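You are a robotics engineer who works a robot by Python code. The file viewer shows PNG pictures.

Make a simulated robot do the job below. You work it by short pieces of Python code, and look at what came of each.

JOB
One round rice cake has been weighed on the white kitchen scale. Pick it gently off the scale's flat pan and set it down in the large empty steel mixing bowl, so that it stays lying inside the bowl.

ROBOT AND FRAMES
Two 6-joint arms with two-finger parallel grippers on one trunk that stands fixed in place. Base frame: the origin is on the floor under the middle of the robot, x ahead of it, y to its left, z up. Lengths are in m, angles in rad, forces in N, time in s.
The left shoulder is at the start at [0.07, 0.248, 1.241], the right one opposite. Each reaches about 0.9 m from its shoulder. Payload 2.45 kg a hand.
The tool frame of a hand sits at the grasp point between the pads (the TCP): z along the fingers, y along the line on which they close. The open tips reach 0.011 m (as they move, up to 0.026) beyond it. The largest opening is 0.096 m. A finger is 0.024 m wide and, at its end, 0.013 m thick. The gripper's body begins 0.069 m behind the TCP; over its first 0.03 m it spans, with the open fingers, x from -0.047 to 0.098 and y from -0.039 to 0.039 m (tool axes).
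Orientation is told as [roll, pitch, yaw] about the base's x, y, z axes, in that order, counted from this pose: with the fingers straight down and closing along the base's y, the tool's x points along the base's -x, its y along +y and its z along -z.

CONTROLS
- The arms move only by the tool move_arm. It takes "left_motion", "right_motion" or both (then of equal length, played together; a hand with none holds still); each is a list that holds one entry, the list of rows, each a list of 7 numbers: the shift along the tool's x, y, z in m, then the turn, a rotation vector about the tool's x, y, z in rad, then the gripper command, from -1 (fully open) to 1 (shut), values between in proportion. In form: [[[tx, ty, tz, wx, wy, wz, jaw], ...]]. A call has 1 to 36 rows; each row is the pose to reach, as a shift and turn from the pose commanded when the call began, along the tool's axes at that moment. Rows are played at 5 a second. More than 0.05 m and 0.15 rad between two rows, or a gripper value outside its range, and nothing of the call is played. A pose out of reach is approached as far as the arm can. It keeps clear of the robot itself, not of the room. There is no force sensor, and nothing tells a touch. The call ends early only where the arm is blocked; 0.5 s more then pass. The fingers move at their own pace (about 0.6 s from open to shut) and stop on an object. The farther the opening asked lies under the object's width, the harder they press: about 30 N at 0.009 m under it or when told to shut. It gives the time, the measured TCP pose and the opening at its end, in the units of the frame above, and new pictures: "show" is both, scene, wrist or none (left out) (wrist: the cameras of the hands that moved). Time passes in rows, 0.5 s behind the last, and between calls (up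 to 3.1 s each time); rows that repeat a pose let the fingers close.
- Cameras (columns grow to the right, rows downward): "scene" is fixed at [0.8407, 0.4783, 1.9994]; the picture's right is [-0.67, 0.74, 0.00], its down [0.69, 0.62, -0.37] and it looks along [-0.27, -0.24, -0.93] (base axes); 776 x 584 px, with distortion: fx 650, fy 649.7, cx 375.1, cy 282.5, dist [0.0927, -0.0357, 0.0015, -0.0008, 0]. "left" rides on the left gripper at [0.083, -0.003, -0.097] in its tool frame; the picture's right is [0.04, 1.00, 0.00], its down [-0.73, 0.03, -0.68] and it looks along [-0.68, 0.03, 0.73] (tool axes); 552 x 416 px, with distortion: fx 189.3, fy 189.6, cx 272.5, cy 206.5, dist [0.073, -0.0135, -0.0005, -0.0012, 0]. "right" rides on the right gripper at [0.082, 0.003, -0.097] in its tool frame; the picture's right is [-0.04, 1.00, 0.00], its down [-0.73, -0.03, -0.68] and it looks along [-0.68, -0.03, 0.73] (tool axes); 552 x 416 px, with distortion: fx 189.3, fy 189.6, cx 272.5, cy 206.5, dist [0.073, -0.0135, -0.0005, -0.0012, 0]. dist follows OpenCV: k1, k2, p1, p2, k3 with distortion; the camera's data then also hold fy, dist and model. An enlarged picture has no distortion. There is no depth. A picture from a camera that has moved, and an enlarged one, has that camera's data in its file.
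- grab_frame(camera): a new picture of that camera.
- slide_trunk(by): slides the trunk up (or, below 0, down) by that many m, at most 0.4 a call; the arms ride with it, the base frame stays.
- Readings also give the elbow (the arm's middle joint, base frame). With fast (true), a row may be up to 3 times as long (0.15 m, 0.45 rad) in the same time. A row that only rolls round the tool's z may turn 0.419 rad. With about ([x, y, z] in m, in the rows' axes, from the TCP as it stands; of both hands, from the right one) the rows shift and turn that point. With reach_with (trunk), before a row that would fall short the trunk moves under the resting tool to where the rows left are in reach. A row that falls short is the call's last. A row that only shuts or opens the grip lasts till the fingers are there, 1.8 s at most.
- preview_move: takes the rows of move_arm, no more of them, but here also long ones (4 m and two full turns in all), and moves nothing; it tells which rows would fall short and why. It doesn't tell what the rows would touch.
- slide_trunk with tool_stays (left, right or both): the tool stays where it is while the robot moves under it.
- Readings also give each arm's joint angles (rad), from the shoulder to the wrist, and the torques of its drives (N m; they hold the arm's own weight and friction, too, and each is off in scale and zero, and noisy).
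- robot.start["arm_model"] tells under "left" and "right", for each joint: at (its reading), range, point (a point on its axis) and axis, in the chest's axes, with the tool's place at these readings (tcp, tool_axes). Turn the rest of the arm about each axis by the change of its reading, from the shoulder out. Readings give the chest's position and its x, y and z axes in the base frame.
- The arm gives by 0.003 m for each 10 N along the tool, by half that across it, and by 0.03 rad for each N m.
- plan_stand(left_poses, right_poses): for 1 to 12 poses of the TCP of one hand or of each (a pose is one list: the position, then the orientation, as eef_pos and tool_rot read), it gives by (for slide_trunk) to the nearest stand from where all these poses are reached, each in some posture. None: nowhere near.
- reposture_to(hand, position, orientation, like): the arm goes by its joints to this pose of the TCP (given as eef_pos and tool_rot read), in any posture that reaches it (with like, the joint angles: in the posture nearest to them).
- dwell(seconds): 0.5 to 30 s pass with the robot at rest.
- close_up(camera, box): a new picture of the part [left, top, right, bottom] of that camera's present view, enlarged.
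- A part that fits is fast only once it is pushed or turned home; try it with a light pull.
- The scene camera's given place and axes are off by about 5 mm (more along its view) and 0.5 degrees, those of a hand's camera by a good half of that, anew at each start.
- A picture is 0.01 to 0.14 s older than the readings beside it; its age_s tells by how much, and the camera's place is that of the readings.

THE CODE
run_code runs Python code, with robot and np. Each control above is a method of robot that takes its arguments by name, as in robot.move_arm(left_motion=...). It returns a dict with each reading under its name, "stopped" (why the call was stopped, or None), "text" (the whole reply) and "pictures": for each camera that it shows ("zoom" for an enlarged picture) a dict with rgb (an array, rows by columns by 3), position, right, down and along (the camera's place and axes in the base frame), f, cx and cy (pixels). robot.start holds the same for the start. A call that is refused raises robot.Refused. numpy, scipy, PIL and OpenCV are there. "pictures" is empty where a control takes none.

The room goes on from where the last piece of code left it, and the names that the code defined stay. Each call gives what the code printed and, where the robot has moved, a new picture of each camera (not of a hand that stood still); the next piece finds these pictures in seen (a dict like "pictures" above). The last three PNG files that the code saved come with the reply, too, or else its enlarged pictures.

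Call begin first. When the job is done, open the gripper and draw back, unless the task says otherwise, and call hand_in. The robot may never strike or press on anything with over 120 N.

Request:
begin()

```text
The code runs in /workdir/runs/start0.
t: 0.0
left_eef_pos: [0.5634, 0.2497, 1.2655]
left_tool_rot: [0.0, 0.002, 0.001]
left_finger_gap: 0.0961
left_joint angles: [2.697, 0.0, 0.0, 1.525, 0.0, -1.169, 0.0]
left_joint torques: [15.28, -0.59, 1.5, -7.05, -0.11, 0.13, -0.16]
left_elbow: [0.2623, 0.2489, 1.566]
right_eef_pos: [0.5641, -0.2487, 1.1889]
right_tool_rot: [-0.001, 0.001, -0.001]
right_finger_gap: 0.096
right_joint angles: [2.616, 0.0, 0.0, 1.653, 0.0, -0.96, 0.0]
right_joint torques: [12.58, 0.07, -0.74, -6.32, 0.21, -0.06, 0.09]
right_elbow: [0.2852, -0.2467, 1.5502]
trunk travel left (down, up): [-0.725, 0.115]
chest position: [0.0047, -0.001, 1.2413]
chest axes: [[1.0, 0.0, -0.0038], [0.0, 1.0, 0.0], [0.0038, 0.0, 1.0]]
at 0 s; pictures: scene, right, left
```

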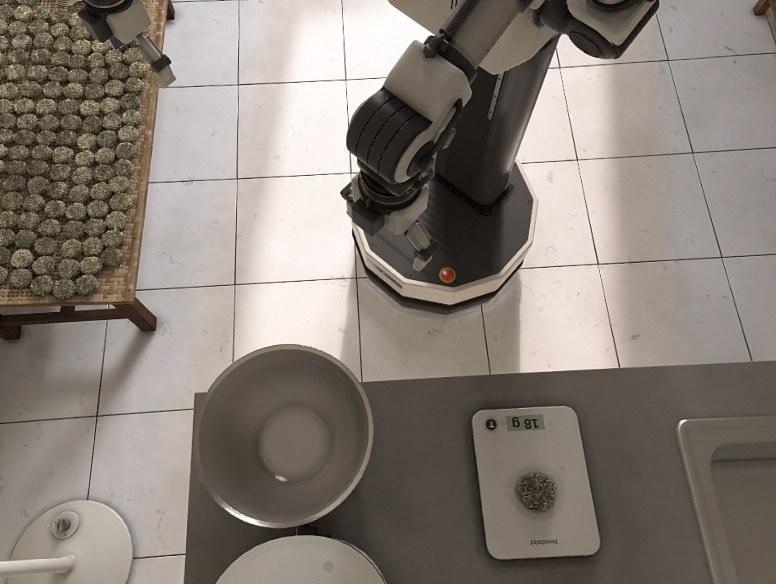

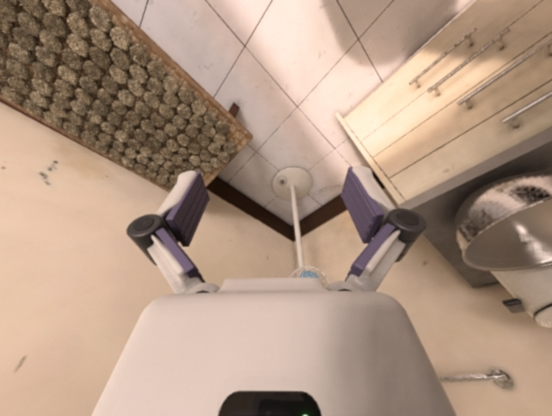

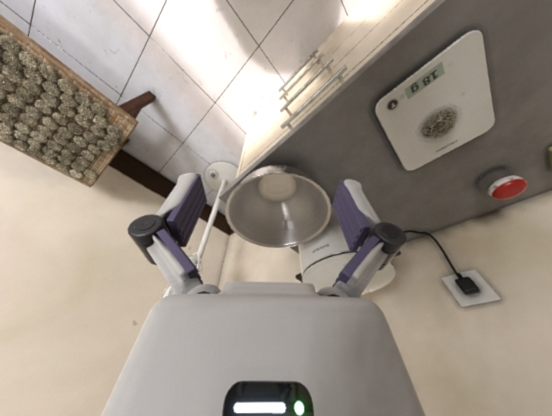

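```python
print(robot.start.keys())
for k,v in robot.start['pictures'].items():
    print(k,{a:(b if a!='rgb' else b.shape) for a,b in v.items()})
print(robot.start['arm_model'])
z1=robot.close_up(camera='scene',box=[450,390,650,570])
z2=robot.close_up(camera='left',box=[360,20,520,180])
z3=robot.close_up(camera='scene',box=[170,320,410,584])
for z in (z1,z2,z3): print({a:(b if a!='rgb' else b.shape) for a,b in z['pictures']['zoom'].items()})
```

```text
dict_keys(['stopped', 'text', 't', 'left_eef_pos', 'left_tool_rot', 'left_finger_gap', 'left_joint angles', 'left_joint torques', 'left_elbow', 'right_eef_pos', 'right_tool_rot', 'right_finger_gap', 'right_joint angles', 'right_joint torques', 'right_elbow', 'trunk travel left (down, up)', 'chest position', 'chest axes', 'pictures', 'arm_model'])
scene {'position': array([0.8407, 0.4783, 1.9994]), 'right': array([-0.6678,  0.7443,  0.    ]), 'down': array([ 0.6926,  0.6214, -0.3662]), 'along': array([-0.2726, -0.2446, -0.9305]), 'f': 650.0, 'cx': 375.1, 'cy': 282.5, 'fy': 649.7, 'dist': array([ 0.0927, -0.0357,  0.0015, -0.0008,  0.    ]), 'model': 'radial', 'age_s': 0.023, 'rgb': (584, 776, 3)}
right {'position': array([ 0.482 , -0.2439,  1.2862]), 'right': array([0.041 , 0.9992, 0.001 ]), 'down': array([ 0.7339, -0.0308,  0.6786]), 'along': array([ 0.678 , -0.0271, -0.7345]), 'f': 189.3, 'cx': 272.5, 'cy': 206.5, 'fy': 189.6, 'dist': array([ 0.073 , -0.0135, -0.0005, -0.0012,  0.    ]), 'model': 'radial', 'age_s': 0.023, 'rgb': (416, 552, 3)}
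left {'position': array([0.4813, 0.246 , 1.3619]), 'right': array([-4.090e-02,  9.992e-01,  1.000e-04]), 'down': array([0.7343, 0.03  , 0.6782]), 'along': array([ 0.6775,  0.0278, -0.7349]), 'f': 189.3, 'cx': 272.5, 'cy': 206.5, 'fy': 189.6, 'dist': array([ 0.073 , -0.0135, -0.0005, -0.0012,  0.    ]), 'model': 'radial', 'age_s': 0.044, 'rgb': (416, 552, 3)}
{'left': {'at': [2.69741, 0.0, 0.0, 1.52559, 0.0, -1.1692, 0.0], 'range': [[-1.15192, 2.96706], [-0.40143, 2.56563], [0.0, 0.0], [0.03491, 2.51327], [-2.86234, 2.86234], [-2.00713, 2.00713], [-3.00197, 3.00197]], 'point': [[0.0653, 0.1759, 0.0005], [0.0653, 0.2482, 0.0005], [0.1133, 0.2482, 0.1025], [0.2535, 0.2482, 0.3272], [0.3573, 0.2482, 0.3175], [0.5527, 0.2482, 0.236], [0.553, 0.2482, 0.181]], 'axis': [[0.0, -1.0, 0.0], [-0.9046, 0.0, 0.4263], [0.0, 0.0, 0.0], [0.0, 1.0, -0.0001], [-0.9229, 0.0, 0.3849], [0.0, -1.0, 0.0], [-0.0065, 0.0, 1.0]], 'slides': [False, False, False, False, False, False, False], 'tcp': [0.554, 0.2482, 0.0294], 'tool_axes': [[-1.0, 0.0, -0.0065], [0.0, 1.0, 0.0], [0.0065, 0.0, -1.0]]}, 'right': {'at': [2.61625, 0.0, 0.0, 1.65318, -0.00017, -0.96011, 0.00017], 'range': [[-1.15192, 2.96706], [-0.40143, 2.56563], [0.0, 0.0], [0.03491, 2.51327], [-2.86234, 2.86234], [-2.00713, 2.00713], [-3.00197, 3.00197]], 'point': [[0.0653, -0.1759, 0.0005], [0.0653, -0.2483, 0.0005], [0.1214, -0.2483, 0.0982], [0.2794, -0.2483, 0.3109], [0.3789, -0.2483, 0.2798], [0.5531, -0.2483, 0.1597], [0.5535, -0.2483, 0.1047]], 'axis': [[0.0, -1.0, 0.0], [0.8671, 0.0, -0.4982], [0.0, 0.0, 0.0], [0.0, 1.0, 0.0001], [0.8231, 0.0, -0.5679], [0.0, -1.0, 0.0], [0.0068, 0.0, -1.0]], 'slides': [False, False, False, False, False, False, False], 'tcp': [0.5545, -0.2483, -0.0469], 'tool_axes': [[-1.0, 0.0001, -0.0068], [0.0001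, 1.0, 0.0], [0.0068, 0.0, -1.0]]}}
{'position': array([0.8407, 0.4783, 1.9994]), 'right': array([-0.6678,  0.7443,  0.    ]), 'down': array([ 0.6926,  0.6214, -0.3662]), 'along': array([-0.2726, -0.2446, -0.9305]), 'f': 2147.1, 'cx': -180.4, 'cy': -348.8, 'age_s': 0.023, 'rgb': (584, 776, 3)}
{'position': array([0.4813, 0.246 , 1.3619]), 'right': array([-4.090e-02,  9.992e-01,  1.000e-04]), 'down': array([0.7343, 0.03  , 0.6782]), 'along': array([ 0.6775,  0.0278, -0.7349]), 'f': 523.6, 'cx': -156.9, 'cy': 484.7, 'age_s': 0.044, 'rgb': (417, 552, 3)}
{'position': array([0.8407, 0.4783, 1.9994]), 'right': array([-0.6678,  0.7443,  0.    ]), 'down': array([ 0.6926,  0.6214, -0.3662]), 'along': array([-0.2726, -0.2446, -0.9305]), 'f': 1466.1, 'cx': 577.7, 'cy': -83.6, 'age_s': 0.023, 'rgb': (584, 776, 3)}
at 0 s; pictures: 002_zoom.png, 003_zoom.png, 004_zoom.png
```

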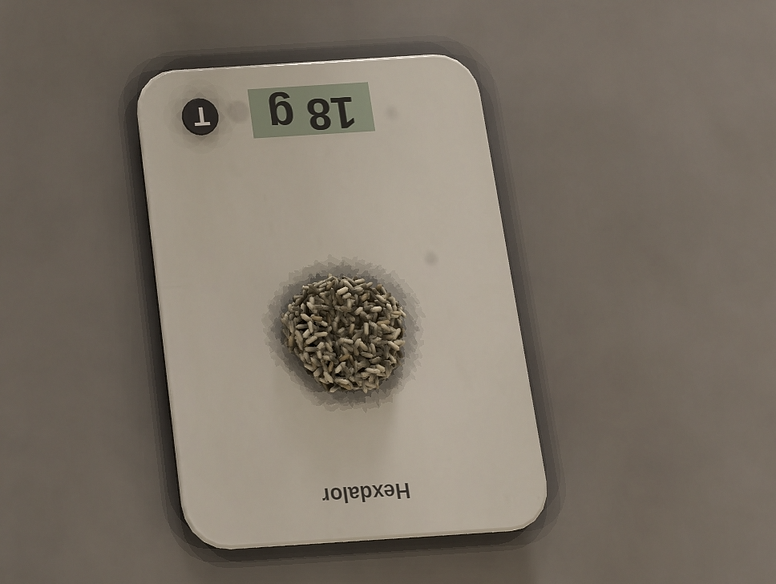

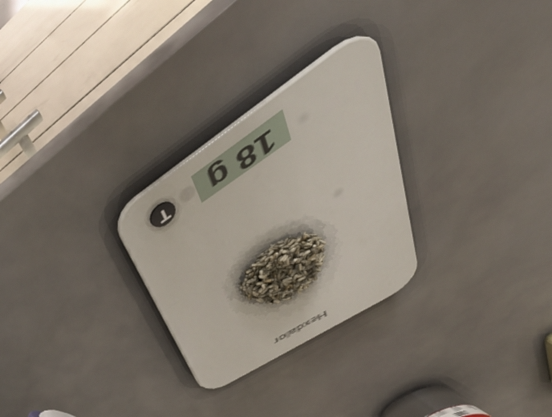

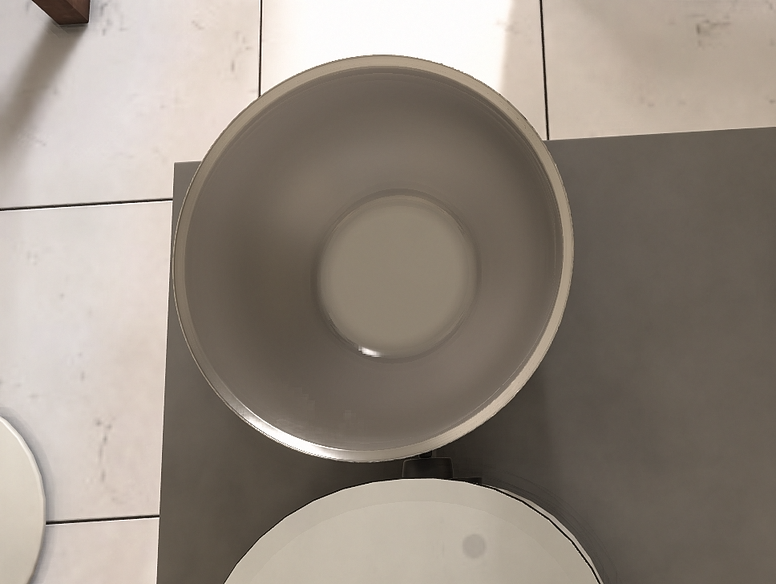

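```python
import cv2
from PIL import Image
from scipy.spatial.transform import Rotation as Rot
from scipy.optimize import least_squares
np.set_printoptions(precision=4,suppress=True)
def ray(c,u,v):
    K=np.array([[c['f'],0,c['cx']],[0,c.get('fy',c['f']),c['cy']],[0,0,1.]])
    d=np.array(c.get('dist',np.zeros(5)),float)
    p=cv2.undistortPointsIter(np.array([[[u,v]]],float),K,d,None,None,(3,100,1e-10))[0,0]
    r=p[0]*c['right']+p[1]*c['down']+c['along']
    return np.array(c['position']),r/np.linalg.norm(r)
def proj(c,P):
    P=np.atleast_2d(P)-c['position']
    X=np.stack([P@c['right'],P@c['down'],P@c['along']],1)
    K=np.array([[c['f'],0,c['cx']],[0,c.get('fy',c['f']),c['cy']],[0,0,1.]])
    return cv2.projectPoints(X,np.zeros(3),np.zeros(3),K,np.array(c.get('dist',np.zeros(5)),float))[0][:,0]
def tri(*obs):
    A=np.zeros((3,3));b=np.zeros(3);rs=[]
    for c,u,v in obs:
        o,d=ray(c,u,v);M=np.eye(3)-np.outer(d,d);A+=M;b+=M@o;rs.append((o,M))
    p=np.linalg.solve(A,b)
    return p,[round(float(np.linalg.norm(M@(p-o))),4) for o,M in rs]
def onz(c,u,v,z):
    o,d=ray(c,u,v);return o+d*(z-o[2])/d[2]
Z1=z1['pictures']['zoom'];Z2=z2['pictures']['zoom'];Z3=z3['pictures']['zoom']
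print('T',tri((Z1,200,117),(Z2,162,213)))
print('cake',tri((Z1,344,333),(Z2,283,268)))
print('disp',tri((Z1,248,89),(Z2,192,177)),tri((Z1,367,82),(Z2,282,110)),tri((Z1,375,131),(Z2,291,139)),tri((Z1,254,138),(Z2,202,202)))
print('spot',tri((Z1,431,258),(Z2,338,192)))
print('text',tri((Z1,366,493),(Z2,301,327)))
z4=robot.close_up(camera='left',box=[205,145,375,305]);Z4=z4['pictures']['zoom']
z5=robot.close_up(camera='right',box=[420,140,552,340]);Z5=z5['pictures']['zoom']
```

```text
T (array([0.5878, 0.4991, 0.9244]), [0.0042, 0.0042])
cake (array([0.6232, 0.6135, 0.929 ]), [0.0039, 0.0039])
disp (array([0.562 , 0.5083, 0.9275]), [0.0043, 0.0043]) (array([0.5198, 0.5505, 0.9262]), [0.0045, 0.0045]) (array([0.5362, 0.568 , 0.9249]), [0.0044, 0.0044]) (array([0.5786, 0.5253, 0.9255]), [0.0043, 0.0043])
spot (array([0.5674, 0.6242, 0.9251]), [0.0047, 0.0047])
text (array([0.6734, 0.6637, 0.9263]), [0.0045, 0.0045])
at 0 s; pictures: 005_zoom.png, 006_zoom.png
```

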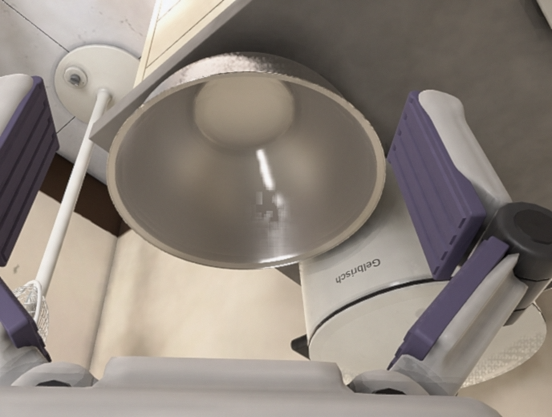

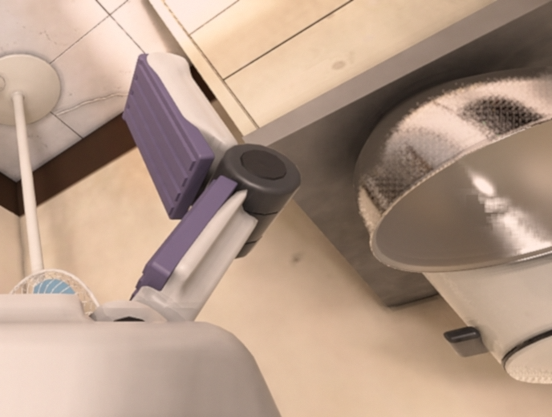

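```python
rim3=[(375,55),(173,256),(573,252),(370,462),(258,97),(200,160),(548,145),(497,92),(530,375),(450,443),(220,398),(290,448)]
rim4=[(107,165),(385,172),(250,269),(240,71),(145,100),(340,103),(150,240),(340,243)]
def fitcirc(sets,x0):
    def res(p):
        r=[]
        for c,pts in sets:
            for u,v in pts:
                q=onz(c,u,v,p[2]); r.append(np.hypot(q[0]-p[0],q[1]-p[1])-p[3])
        return r
    s=least_squares(res,x0);return s.x,np.array(s.fun)
print(fitcirc([(Z3,rim3),(Z4,rim4)],[0.8,0.3,1.0,0.13]))
b3=[(398,194),(318,275),(478,277),(398,358)]
b4=[(194,112),(294,112),(243,150)]
print(fitcirc([(Z3,b3),(Z4,b4)],[0.8,0.3,0.9,0.05]))
S=robot.start['pictures']['scene']
for p in [(194,393),(776,361),(186,583)]: print(onz(S,*p,0.9))
print('cooker',tri((Z3,428,467),(Z4,290,272)))
for p in [(282,333),(406,333),(344,275),(344,393)]: print(onz(Z1,*p,0.935))
```

```text
(array([0.8199, 0.2772, 1.0306, 0.1301]), array([-0.0005, -0.0024,  0.0027,  0.0017, -0.0016, -0.0009,  0.0039,
        0.0014,  0.0024,  0.0029, -0.0007,  0.0006,  0.0028, -0.0045,
        0.0006, -0.0011,  0.0032, -0.0088, -0.0007, -0.001 ]))
(array([0.8188, 0.2781, 0.9095, 0.0582]), array([-0.001 , -0.0033,  0.0036,  0.002 ,  0.0019, -0.0055,  0.0024]))
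[0.8717 0.0957 0.9   ]
[0.1719 0.7882 0.9   ]
[1.0704 0.3021 0.9   ]
cooker (array([0.8996, 0.3625, 1.0585]), [0.04, 0.04])
[0.6409 0.5932 0.935 ]
[0.6017 0.6369 0.935 ]
[0.6    0.5991 0.935 ]
[0.6429 0.6312 0.935 ]
at 0 s; pictures: none, as the robot has not moved
```

```python
z6=robot.close_up(camera='scene',box=[320,150,480,290]);Z6=z6['pictures']['zoom']
def Rtool(rpy): return Rot.from_euler('xyz',rpy).as_matrix()@np.diag([-1,1,-1.])
def rpy_of(R): return Rot.from_matrix(R@np.diag([-1,1,-1.])).as_euler('xyz')
st=robot.start
P0=np.array(st['left_eef_pos']);R0=Rtool(st['left_tool_rot'])
img=Z6['rgb'].copy()
def dot(img,c,P,col):
    for q in proj(c,P): cv2.circle(img,(int(round(q[0])),int(round(q[1]))),3,col,-1)
dot(img,Z6,P0,(255,0,0))
dot(img,Z6,P0+R0@np.array([0.083,-0.003,-0.097]),(0,255,0))
for zz,col in((-0.069,(0,0,255)),(-0.099,(0,255,255))):
    dot(img,Z6,np.array([P0+R0@np.array([x,y,zz]) for x in(-0.047,0.098) for y in(-0.039,0.039)]),col)
dot(img,Z6,P0+R0@np.array([0,0,-0.207]),(255,0,255))
Image.fromarray(img).save('a.png')
M=st['arm_model']['left']
def fk(q,chest):
    R=np.eye(3);t=np.zeros(3);pts=[]
    for i in range(7):
        a=np.array(M['axis'][i]);p=np.array(M['point'][i]);pts.append(R@p+t+chest)
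        if np.linalg.norm(a)<.5: continue
        Ri=Rot.from_rotvec(a/np.linalg.norm(a)*(q[i]-M['at'][i])).as_matrix()
        t=t+R@(p-Ri@p);R=R@Ri
    return R@np.array(M['tcp'])+t+chest,R@np.array(M['tool_axes']).T,pts
idx=[0,1,3,4,5,6]
def ik(P,R,chest,q0):
    lo=np.array([M['range'][i][0] for i in idx]);hi=np.array([M['range'][i][1] for i in idx])
    def full(x):
        q=np.zeros(7);q[idx]=x;return q
    def res(x):
        p,r,_=fk(full(x),chest);return np.r_[p-P,0.2*Rot.from_matrix(r@R.T).as_rotvec()]
    s=least_squares(res,np.clip(np.array(q0)[idx],lo+1e-3,hi-1e-3),bounds=(lo,hi))
    return full(s.x),np.linalg.norm(s.fun)
def Rdes(az,tilt,flip=True):
    # tool leans so that the fingers point out along az; camera on far side if flip
    return Rot.from_euler('z',az).as_matrix()@Rot.from_euler('y',-tilt).as_matrix()@Rot.from_euler('z',np.pi if flip else 0).as_matrix()@np.diag([-1,1,-1.])
ch=np.array(st['chest position'])
print(fk(st['left_joint angles'],ch)[:2])
for dz in(0,-0.08):
  for name,P,az in (('cake',[0.623,0.6135,0.945],15),('cake',[0.623,0.6135,0.945],33),('cake',[0.623,0.6135,0.945],55),('bowl',[0.818,0.277,0.93],-15),('bowl',[0.818,0.277,0.93],18),('bowlup',[0.818,0.277,1.08],18),('bowlup',[0.818,0.277,1.08],-15)):
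    for s7 in(2.8,-2.8):
        q,e=ik(np.array(P),Rdes(np.radians(az),np.radians(21)),ch+[0,0,dz],[1.8,0.3,0,0.8,0,-1,s7])
        print(dz,name,az,q,round(e,4))
```

```text
(array([0.5589, 0.2472, 1.2707]), array([[-1.    , -0.    ,  0.0069],
       [-0.    ,  1.    ,  0.    ],
       [-0.0069,  0.    , -1.    ]]))
0 cake 15 [ 2.0357  0.7367  0.      1.2027 -0.3671 -0.4145  2.9846] 0.0
0 cake 15 [ 2.0707  0.7349  0.      1.2893 -0.655  -0.3416 -3.002 ] 0.0148
0 cake 33 [ 1.9754  0.7389  0.      1.1062 -0.1403 -0.4644  3.002 ] 0.0368
0 cake 33 [ 2.0336  0.694   0.      1.2278 -0.6602 -0.4145 -2.6891] 0.0
0 cake 55 [ 1.9757  0.7832  0.      1.2334  0.1681 -0.19    3.002 ] 0.0822
0 cake 55 [ 2.001   0.6296  0.      1.1941 -0.8156 -0.515  -2.1317] 0.0
0 bowl -15 [ 1.5285  0.0718  0.      0.2981  0.1548 -0.8922  2.732 ] 0.0
0 bowl -15 [ 1.7465 -0.0091  0.      0.8486 -0.3156 -0.4352 -3.002 ] 0.0569
0 bowl 18 [ 1.7297  0.094   0.      0.8034  0.2769 -0.4756  3.002 ] 0.0545
0 bowl 18 [ 1.5411  0.0101  0.      0.3261 -0.1401 -0.8726 -2.7662] 0.0
0 bowlup 18 [ 1.9905  0.1088  0.      0.8789  0.21   -0.6641  3.002 ] 0.0635
0 bowlup 18 [ 1.8609  0.0105  0.      0.5476 -0.1338 -0.9702 -2.7817] 0.0
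0 bowlup -15 [ 1.857   0.0743  0.      0.5373  0.1176 -0.9788  2.756 ] 0.0
0 bowlup -15 [ 2.0138 -0.0191  0.      0.9413 -0.2682 -0.6091 -3.002 ] 0.0648
-0.08 cake 15 [ 2.2128  0.7643  0.      1.2058 -0.4502 -0.5866  3.002 ] 0.0086
-0.08 cake 15 [ 2.2611  0.7645  0.      1.3145 -0.7095 -0.5089 -3.002 ] 0.0104
-0.08 cake 33 [ 2.1274  0.7582  0.      1.0627 -0.2301 -0.6722  3.002 ] 0.0504
-0.08 cake 33 [ 2.2271  0.718   0.      1.2772 -0.7615 -0.5615 -2.6449] 0.0
-0.08 cake 55 [ 2.0931  0.8093  0.      1.0701  0.0042 -0.5585  3.002 ] 0.1046
-0.08 cake 55 [ 2.1863  0.6502  0.      1.2444 -0.8603 -0.6527 -2.1469] 0.0
-0.08 bowl -15 [ 1.7506  0.0742  0.      0.5306  0.1368 -0.8807  2.7354] 0.0
-0.08 bowl -15 [ 1.9026 -0.0138  0.      0.9307 -0.2954 -0.5092 -3.002 ] 0.0603
-0.08 bowl 18 [ 1.8837  0.1029  0.      0.8797  0.2448 -0.5549  3.002 ] 0.0586
-0.08 bowl 18 [ 1.7548  0.0105  0.      0.5411 -0.1429 -0.8714 -2.7652] 0.0
-0.08 bowlup 18 [ 2.0743  0.1101  0.      0.7928  0.1634 -0.8383  3.002 ] 0.0698
-0.08 bowlup 18 [ 1.898   0.0102  0.      0.3717 -0.1197 -1.1815 -2.8118] 0.0
-0.08 bowlup -15 [ 1.8894  0.0722  0.      0.3514  0.1022 -1.1954  2.7863] 0.0
-0.08 bowlup -15 [ 2.1078 -0.024   0.      0.8787 -0.2268 -0.7655 -3.002 ] 0.0712
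at 0 s; pictures: a.png
```

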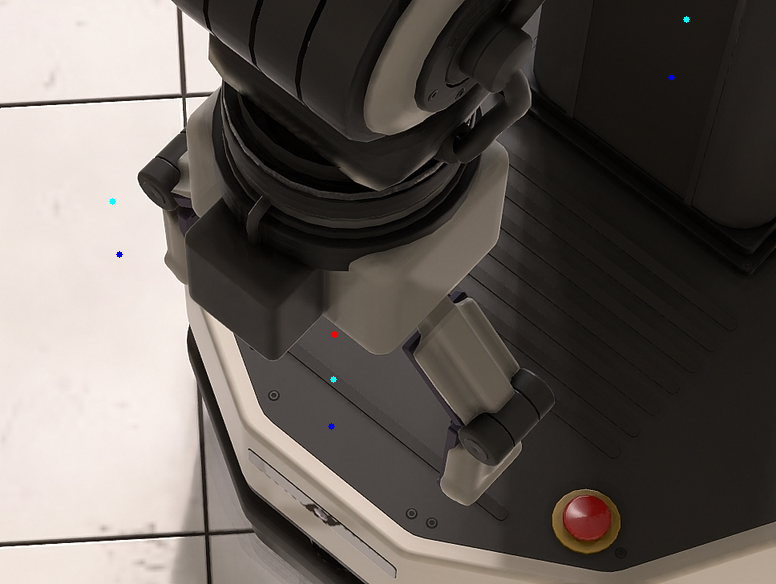

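```python
last=dict(st)
jaw=-1.0
def pose(r=None):
    r=r or last
    return np.array(r['left_eef_pos']),Rtool(r['left_tool_rot'])
def rows_to(P,R,j=None,step=0.02,astep=0.1,hold=1):
    p0,r0=pose()
    d=r0.T@(np.array(P)-p0);w=Rot.from_matrix(r0.T@R).as_rotvec()
    n=int(max(1,np.ceil(np.linalg.norm(d)/step),np.ceil(np.linalg.norm(w)/astep)))
    j=jaw if j is None else j
    rows=[[*(d*k/n),*(w*k/n),j] for k in range(1,n+1)]
    rows+= [rows[-1]]*hold
    return [[float(x) for x in r] for r in rows]
def rep(r):
    print('t',r['t'],'stop',r['stopped'],'pos',r['left_eef_pos'],'rot',r['left_tool_rot'],'gap',r['left_finger_gap'],'\n q',r['left_joint angles'],'tau',r['left_joint torques'],'chest',r['chest position'])
def go(P,R,j=None,step=0.02,astep=0.1,hold=1,show='both'):
    global last,jaw
    rows=rows_to(P,R,j,step,astep,hold)
    assert len(rows)<=36,len(rows)
    if j is not None: jaw=j
    last=robot.move_arm(left_motion=[rows],show=show);rep(last);return last
def zoom(cam,box): return robot.close_up(camera=cam,box=[int(b) for b in box])['pictures']['zoom']
views=[]
for yaw in(-50,-100,-147):
    r=go(P0,Rtool([0,0,np.radians(yaw)]),astep=0.14)
    views.append((pose(),zoom('scene',[320,150,480,290])))
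```

```text
t 2.6 stop None pos [0.5626, 0.2489, 1.2667] rot [-0.001, 0.001, -0.877] gap 0.0961 
 q [2.702, 0.0, 0.0, 1.531, 0.0, -1.168, -0.876] tau [16.21, -0.06, 1.84, -6.6, -0.17, -0.04, -0.1] chest [0.0046, -0.001, 1.2413]
t 4.4 stop None pos [0.5638, 0.2494, 1.2642] rot [0.002, 0.0, -1.745] gap 0.0961 
 q [2.702, 0.003, 0.0, 1.534, -0.002, -1.161, -1.747] tau [16.38, -0.66, 0.88, -6.36, -0.15, 0.04, -0.2] chest [0.0049, -0.0009, 1.2413]
t 6.0 stop None pos [0.5632, 0.2506, 1.2658] rot [-0.003, -0.002, -2.565] gap 0.0961 
 q [2.698, 0.003, 0.0, 1.524, -0.003, -1.175, -2.564] tau [15.55, -0.47, 1.28, -7.01, -0.09, 0.03, -0.12] chest [0.0046, -0.001, 1.2413]
at 6 s; pictures: scene, left, 009_zoom.png, 011_zoom.png, 013_zoom.png
```

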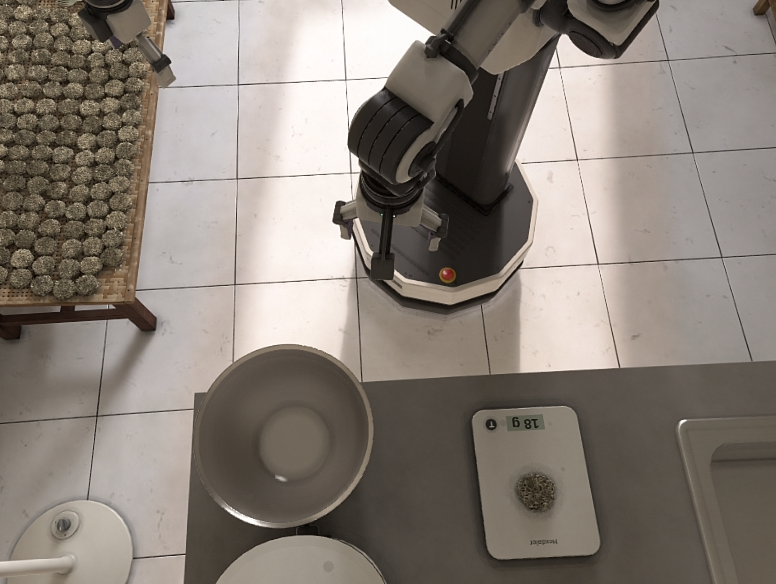

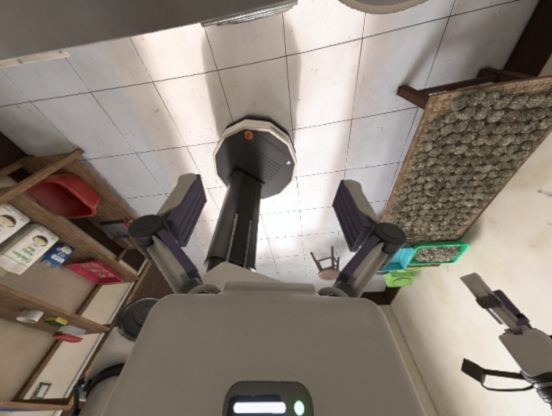

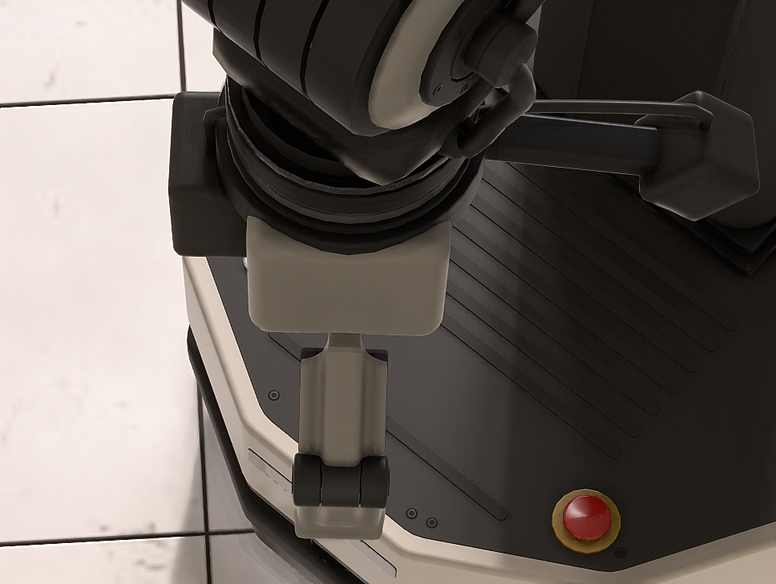

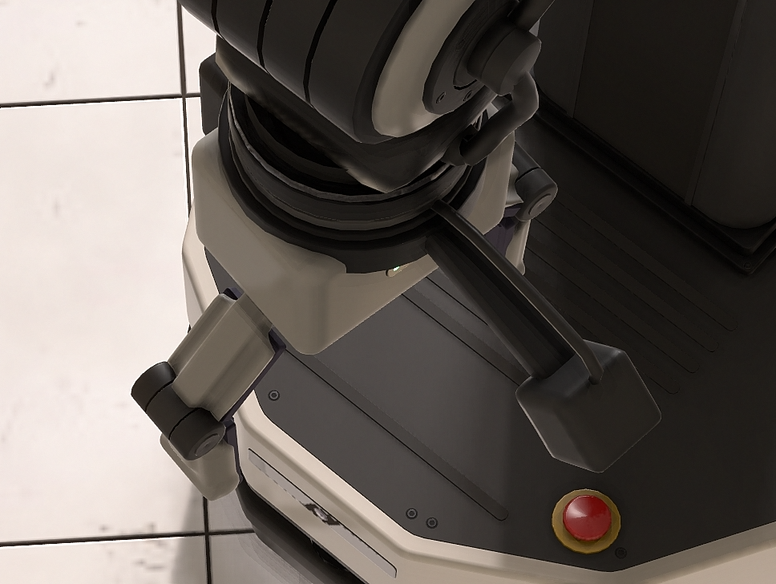

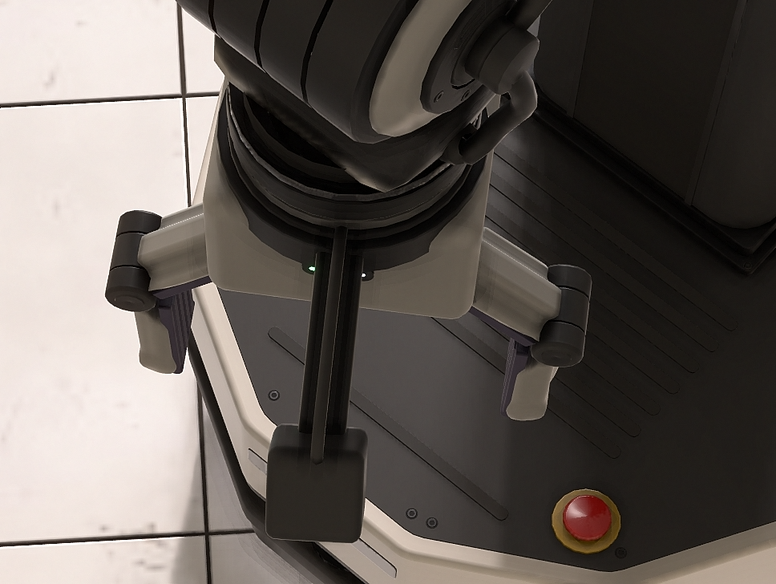

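```python
Rp=Rdes(np.radians(33),np.radians(20))
print(rpy_of(Rp))
C=np.array([0.623,0.6135,0.935])
print(robot.preview_move(left_motion=[rows_to(C+[0,0,0.2],Rp,step=0.03)])['text'])
r=go(C+[0,0,0.2],Rp,step=0.03)
A=r['pictures']['left']
q=proj(A,C)[0];print(q)
ZA=zoom('left',[q[0]-80,q[1]-60,q[0]+80,q[1]+60])
```

```text
[ 0.      0.3491 -2.5656]
every row is in reach
t 9.9 stop None pos [0.6224, 0.6111, 1.134] rot [0.003, 0.352, -2.565] gap 0.0961 
 q [2.454, 0.705, 0.0, 1.267, -0.757, -0.798, -2.684] tau [16.57, -11.29, 1.04, -5.69, -0.3, 0.4, -0.32] chest [0.0057, 0.002, 1.2398]
[270.1349 156.2784]
at 10 s; pictures: scene, left, 017_zoom.png
```

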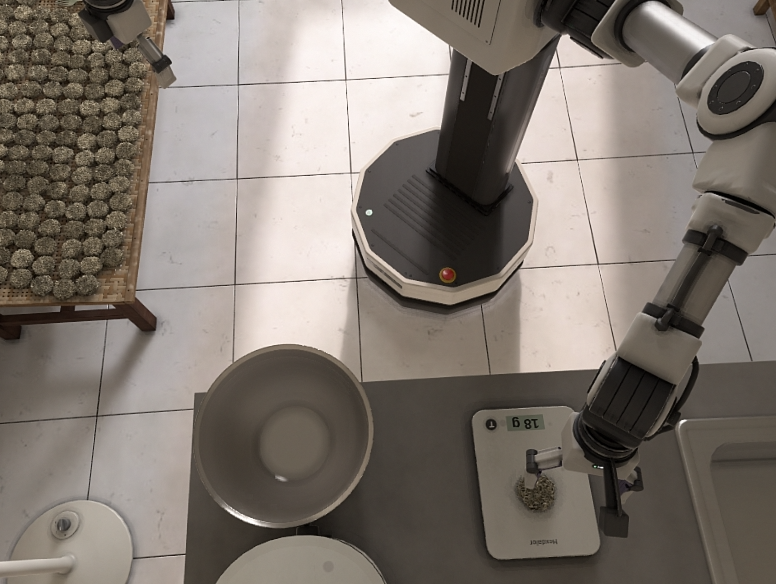

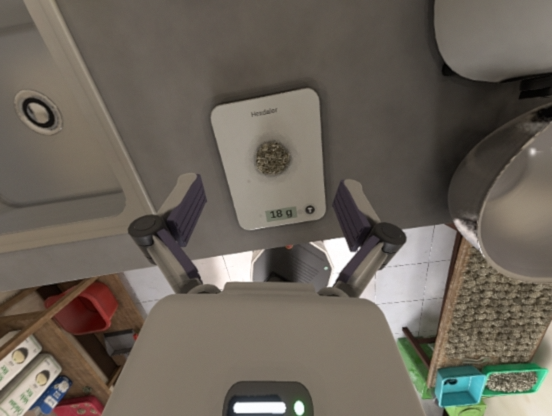

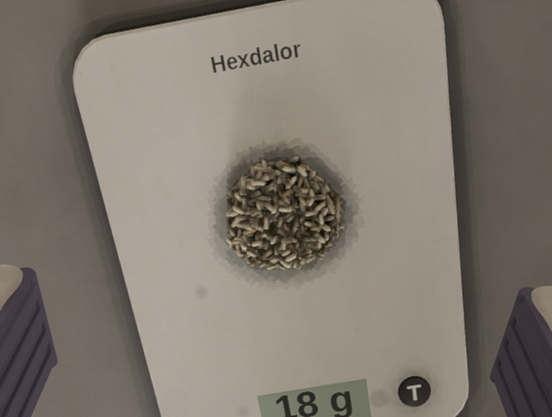

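```python
yax=Rp[:,1];out=np.array([np.cos(np.radians(33)),np.sin(np.radians(33)),0])
V=[(A,pose())]
for off in (yax*0.06+[0,0,0.085],-yax*0.09+[0,0,0.085]):
    r=go(C+off,Rp,step=0.02,hold=2)
    f=robot.grab_frame(camera='left')['pictures']['left']
    q=proj(f,C-out*0.015)[0]
    V.append((zoom('left',[q[0]-110,q[1]-83,q[0]+110,q[1]+83]),pose()))
```

```text
t 12.0 stop None pos [0.6561, 0.5645, 1.0196] rot [0.001, 0.349, -2.565] gap 0.0961 
 q [2.185, 0.588, 0.0, 1.271, -0.661, -0.559, -2.602] tau [19.95, -6.8, 0.64, -5.76, -0.15, 0.51, -0.25] chest [0.0058, 0.0018, 1.2398]
t 14.2 stop None pos [0.5743, 0.6874, 1.0212] rot [-0.003, 0.347, -2.566] gap 0.0961 
 q [2.321, 0.915, 0.0, 1.248, -0.866, -0.639, -2.766] tau [15.09, -11.94, 1.14, -4.67, -0.1, 0.37, -0.26] chest [0.0058, 0.0021, 1.2398]
at 14 s; pictures: scene, left, 021_zoom.png, 024_zoom.png
```

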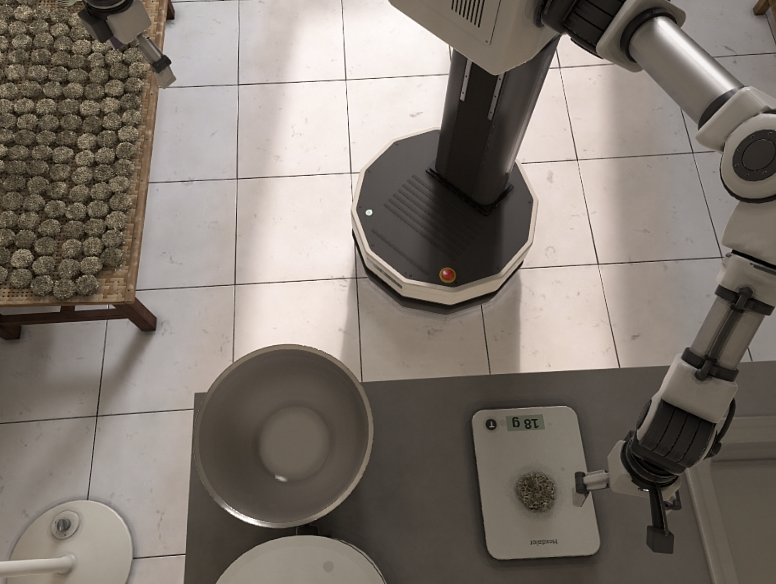

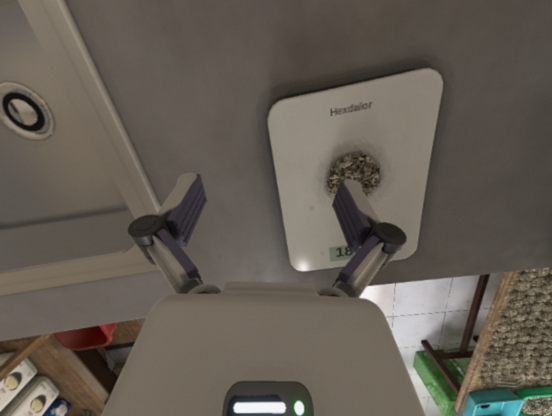

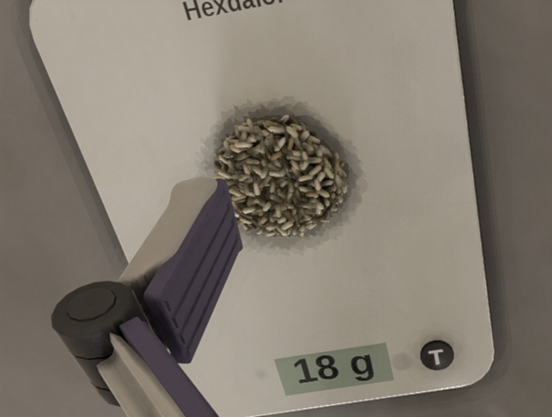

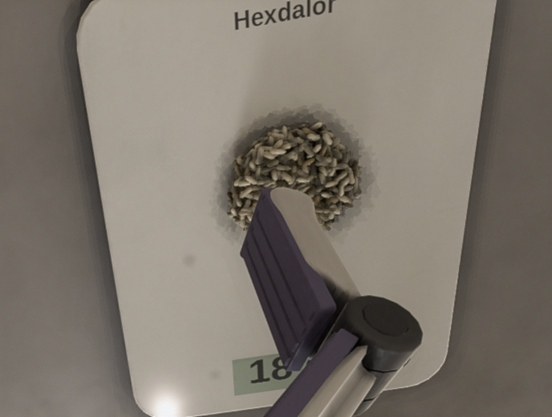

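```python
def ortho(c,cen,half,z,res=0.0003):
    n=int(2*half/res);g=(np.arange(n)-n/2+.5)*res
    a,b=np.meshgrid(g,g)
    P=np.array([cen[0],cen[1],z])+a.reshape(-1,1)*yax-b.reshape(-1,1)*out
    P[:,2]=z
    uv=proj(c,P).astype(np.float32).reshape(n,n,2)
    return cv2.remap(c['rgb'],uv[...,0],uv[...,1],cv2.INTER_LINEAR)
def hp(i):
    g=i.astype(np.float32).mean(2);return cv2.GaussianBlur(g,(0,0),1.2)-cv2.GaussianBlur(g,(0,0),10)
def sweep(c1,c2,cen,half,zs):
    o=[]
    for z in zs:
        a=hp(ortho(c1,cen,half,z));b=hp(ortho(c2,cen,half+0.0024,z))
        m=cv2.matchTemplate(b,a,cv2.TM_CCOEFF_NORMED);k=m.shape[0]//2
        mx=np.unravel_index(m.argmax(),m.shape)
        o.append((round(z,4),round(float(m[k,k]),2),round(float(m.max()),2),int(mx[0]-k),int(mx[1]-k)))
    return o
B1,B2=V[1][0],V[2][0]
print('H',tri((ZA,213,66),(B1,186,11),(B2,236,20)))
print('disp TL',tri((ZA,258,396),(B1,274,359),(B2,233,358)))
print('spot',tri((ZA,201,293),(B2,189,260)))
print('T',tri((ZA,414,391),(B1,436,355)))
for o in sweep(B1,B2,C+out*0.012,0.009,np.arange(0.926,0.952,0.002)): print(o)
print()
for o in sweep(ZA,B1,C,0.014,np.arange(0.926,0.952,0.002)): print(o)
Image.fromarray(np.hstack([ortho(c,C,0.05,0.934) for c in(ZA,B1,B2,Z1)])).save('o.png')
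```

```text
H (array([0.6566, 0.6715, 0.9223]), [0.0008, 0.0011, 0.0003])
disp TL (array([0.5331, 0.5627, 0.9226]), [0.0004, 0.0007, 0.0004])
spot (array([0.5637, 0.6189, 0.9227]), [0.0002, 0.0002])
T (array([0.584 , 0.4938, 0.9216]), [0.0002, 0.0002])
(np.float64(0.926), 0.09, 0.13, 1, 3)
(np.float64(0.928), 0.12, 0.13, 1, -1)
(np.float64(0.93), -0.02, 0.39, 7, 8)
(np.float64(0.932), -0.26, 0.78, 7, 8)
(np.float64(0.934), -0.31, 0.8, 7, 3)
(np.float64(0.936), -0.09, 0.81, 7, -2)
(np.float64(0.938), 0.04, 0.81, 6, -6)
(np.float64(0.94), -0.05, 0.64, 6, -8)
(np.float64(0.942), -0.07, 0.1, 6, -8)
(np.float64(0.944), -0.01, 0.12, -5, 8)
(np.float64(0.946), 0.06, 0.12, -5, 4)
(np.float64(0.948), 0.06, 0.18, 8, 8)
(np.float64(0.95), -0.05, 0.17, 8, 3)

(np.float64(0.926), -0.07, 0.91, -1, -8)
(np.float64(0.928), 0.01, 0.92, -2, -7)
(np.float64(0.93), 0.18, 0.93, -2, -5)
(np.float64(0.932), 0.37, 0.94, -3, -3)
(np.float64(0.934), 0.47, 0.93, -3, -1)
(np.float64(0.936), 0.42, 0.94, -4, 1)
(np.float64(0.938), 0.26, 0.93, -5, 3)
(np.float64(0.94), 0.12, 0.92, -5, 5)
(np.float64(0.942), 0.04, 0.92, -6, 6)
(np.float64(0.944), -0.01, 0.91, -6, 8)
(np.float64(0.946), -0.03, 0.75, -7, 8)
(np.float64(0.948), -0.04, 0.44, -7, 8)
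(np.float64(0.95), -0.04, 0.17, -8, 8)
at 14 s; pictures: o.png
```

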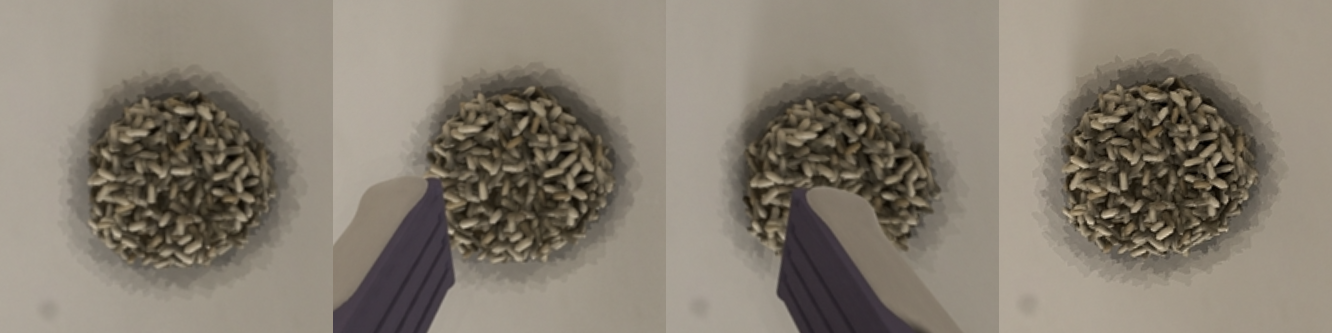

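```python
C=np.array([0.6218,0.6076,0.93])
def J(g): return 1-g/0.048
F=[]
r=go(C+[0,0,0.10],Rp,hold=2)
F.append((zoom('left',[172,120,372,270]),pose(),last['left_finger_gap']))
for g in (0.052,0.07):
    r=go(C+[0,0,0.10],Rp,j=J(g),hold=4)
    F.append((zoom('left',[172,120,372,270]),pose(),last['left_finger_gap']))
```

```text
t 16.0 stop None pos [0.6205, 0.6092, 1.0297] rot [0.003, 0.35, -2.562] gap 0.0961 
 q [2.274, 0.724, 0.0, 1.312, -0.787, -0.588, -2.621] tau [18.26, -10.6, 1.82, -5.33, -0.1, 0.43, -0.2] chest [0.0057, 0.0024, 1.2398]
t 17.1 stop None pos [0.623, 0.6074, 1.0313] rot [-0.004, 0.346, -2.565] gap 0.0516 
 q [2.269, 0.714, 0.0, 1.309, -0.784, -0.593, -2.618] tau [18.12, -9.77, 0.73, -5.33, -0.28, 0.36, -0.23] chest [0.0058, 0.0021, 1.2398]
t 18.2 stop None pos [0.622, 0.6069, 1.0311] rot [0.004, 0.355, -2.562] gap 0.0694 
 q [2.276, 0.724, 0.0, 1.325, -0.805, -0.578, -2.602] tau [16.86, -9.57, 0.67, -5.44, -0.21, 0.37, -0.21] chest [0.0058, 0.0021, 1.2398]
at 18 s; pictures: scene, left, 027_zoom.png, 029_zoom.png, 031_zoom.png
```

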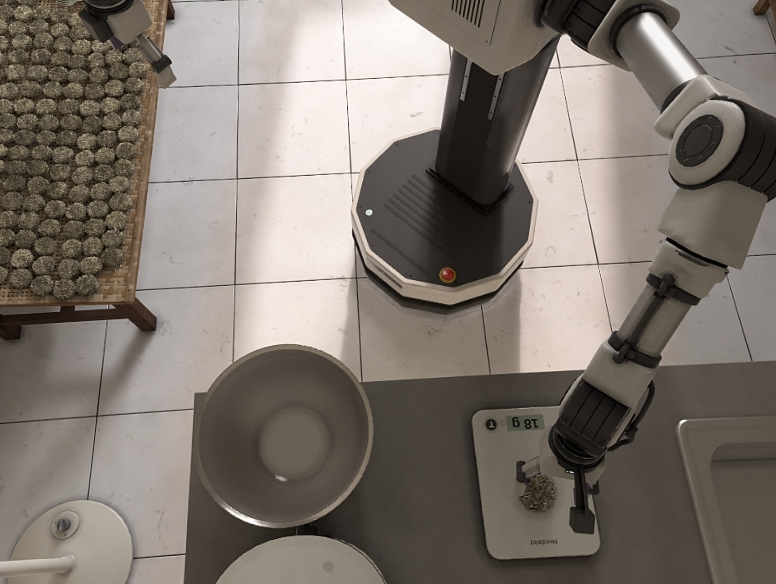

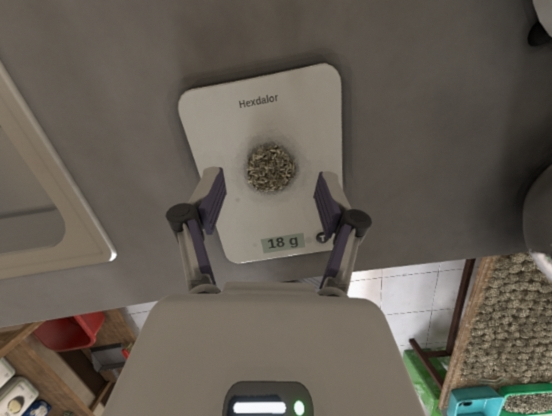

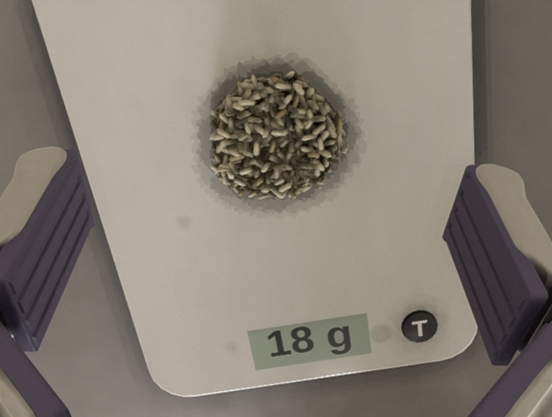

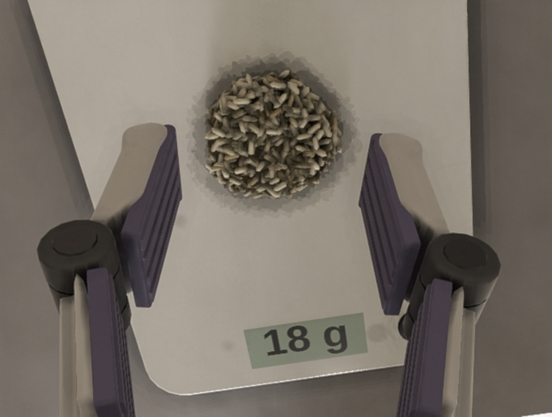

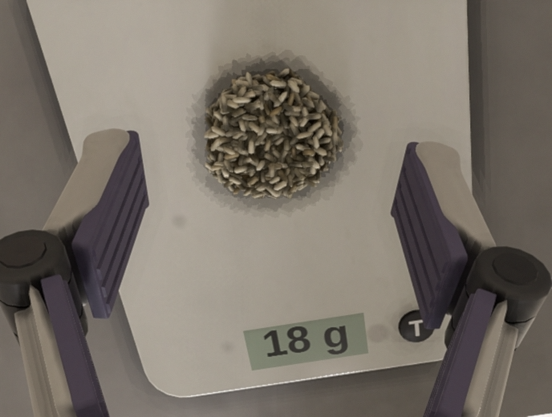

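```python
def toolray(c,ps,u,v):
    o,d=ray(c,u,v);return ps[1].T@(o-ps[0]),ps[1].T@d
def pair(c,ps,g,a,b):
    o,d1=toolray(c,ps,*a);_,d2=toolray(c,ps,*b)
    def res(t):
        p=o+d1*t[0];q=o+d2*t[1];return [p[0]-q[0],p[2]-q[2],q[1]-p[1]-g]
    t=least_squares(res,[.13,.13]).x;return o+d1*t[0],o+d2*t[1]
def atx(c,ps,x,a):
    o,d=toolray(c,ps,*a);return o+d*(x-o[0])/d[0]
for (c,ps,g),pts in zip(F,[[(77,152),(468,166),(94,224),(444,235)],[(175,127),(372,135),(182,198),(359,203)],[(138,132),(407,143),(149,204),(391,211)]]):
    print(g,pair(c,ps,g,pts[0],pts[1]),pair(c,ps,g,pts[2],pts[3]))
    print('   ',atx(c,ps,0.011,pts[0]),atx(c,ps,-0.011,pts[2]))
c=F[2][0]
e=[onz(c,*p,0.931) for p in[(205,135),(342,133),(274,68),(274,198)]]
print(e,np.linalg.norm(e[0]-e[1]),np.linalg.norm(e[2]-e[3]),(e[0]+e[1])/2,(e[2]+e[3])/2)
```

```text
0.0961 (array([ 0.0111, -0.0485,  0.0125]), array([0.0109, 0.0476, 0.0124])) (array([-0.0119, -0.0487,  0.0122]), array([-0.012 ,  0.0474,  0.0121]))
    [ 0.011  -0.0485  0.0126] [-0.011  -0.0483  0.0112]
0.0516 (array([ 0.0098, -0.0272,  0.0246]), array([0.0095, 0.0244, 0.0244])) (array([-0.0136, -0.0273,  0.0245]), array([-0.0136,  0.0243,  0.0245]))
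    [ 0.011  -0.0268  0.0227] [-0.011  -0.0267  0.0212]
0.0694 (array([ 0.0083, -0.0371,  0.0235]), array([0.0079, 0.0323, 0.0232])) (array([-0.0149, -0.0371,  0.023 ]), array([-0.0149,  0.0323,  0.023 ]))
    [ 0.011  -0.0359  0.0193] [-0.011  -0.0358  0.0182]
[array([0.6055, 0.6306, 0.931 ]), array([0.6383, 0.5851, 0.931 ]), array([0.6431, 0.6225, 0.931 ]), array([0.5995, 0.5919, 0.931 ])] 0.05608220559938386 0.05327541027616455 [0.6219 0.6079 0.931 ] [0.6213 0.6072 0.931 ]
at 18 s; pictures: none, as the robot has not moved
```

```python
C=np.array([0.6216,0.6076,0.93])
G=C-out*0.004;G[2]=0.950
r=go(G+[0,0,0.02],Rp,step=0.01,hold=2)
c=zoom('left',[182,125,362,305])
s=zoom('scene',[470,400,610,540])
```

```text
t 20.1 stop None pos [0.6174, 0.6054, 0.9699] rot [0.003, 0.35, -2.571] gap 0.0694 
 q [2.143, 0.717, 0.0, 1.316, -0.78, -0.454, -2.604] tau [18.49, -7.74, 0.57, -4.8, -0.24, 0.4, -0.16] chest [0.006, 0.0021, 1.2398]
at 20 s; pictures: scene, left, 034_zoom.png, 035_zoom.png
```

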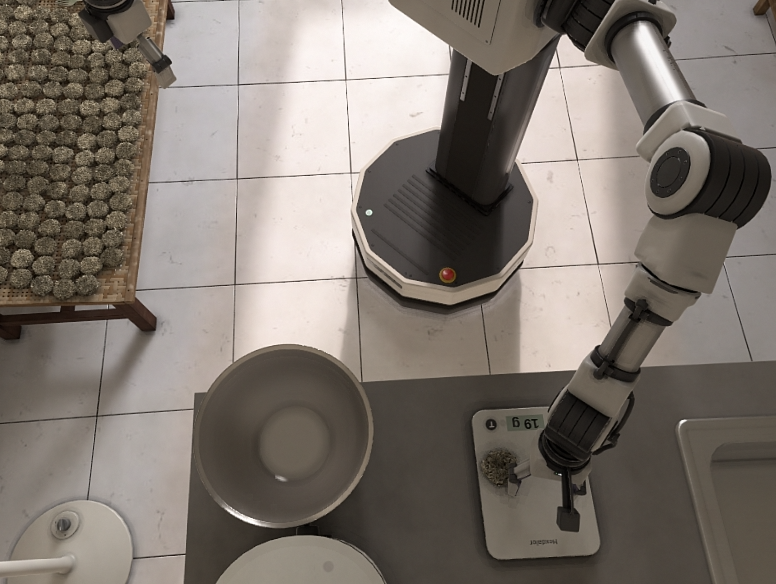

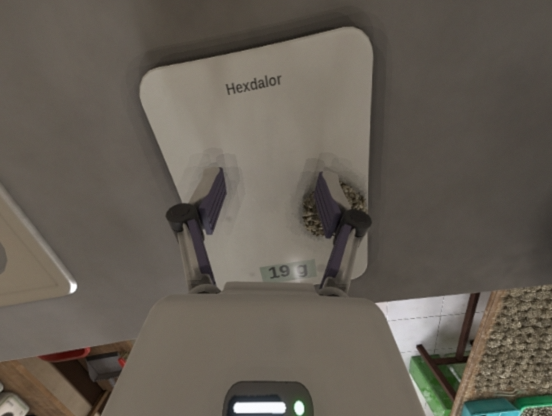

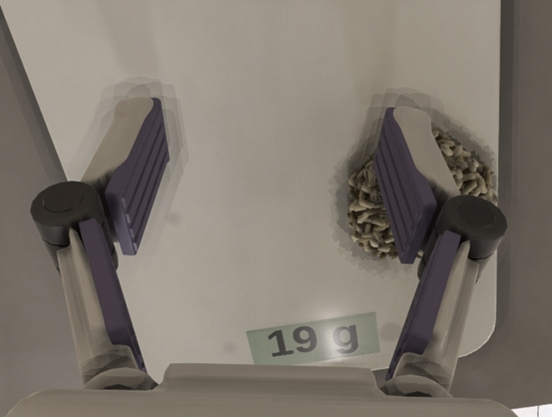

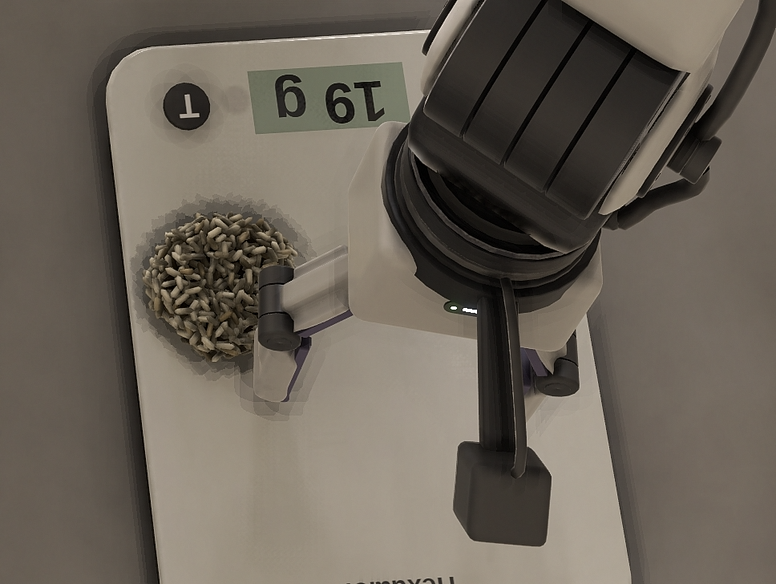

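```python
print(onz(s,221,285,0.936), onz(c,423,195,0.931))
p,_=pose()
r=go(p+[0,0,0.06],Rp,step=0.01,hold=2)
s1=zoom('scene',[450,390,650,570])
last=robot.dwell(seconds=3)
s2=zoom('scene',[450,390,650,570])
c=zoom('left',[222,110,402,290])
```

```text
[0.6306 0.552  0.936 ] [0.6315 0.5453 0.931 ]
t 22.0 stop None pos [0.6171, 0.6061, 1.0282] rot [-0.005, 0.349, -2.567] gap 0.0694 
 q [2.281, 0.724, 0.0, 1.337, -0.826, -0.581, -2.583] tau [17.22, -9.61, 1.14, -6.2, -0.22, 0.39, -0.22] chest [0.0057, 0.002, 1.2398]
at 25 s; pictures: scene, left, 038_zoom.png, 040_zoom.png, 041_zoom.png
```

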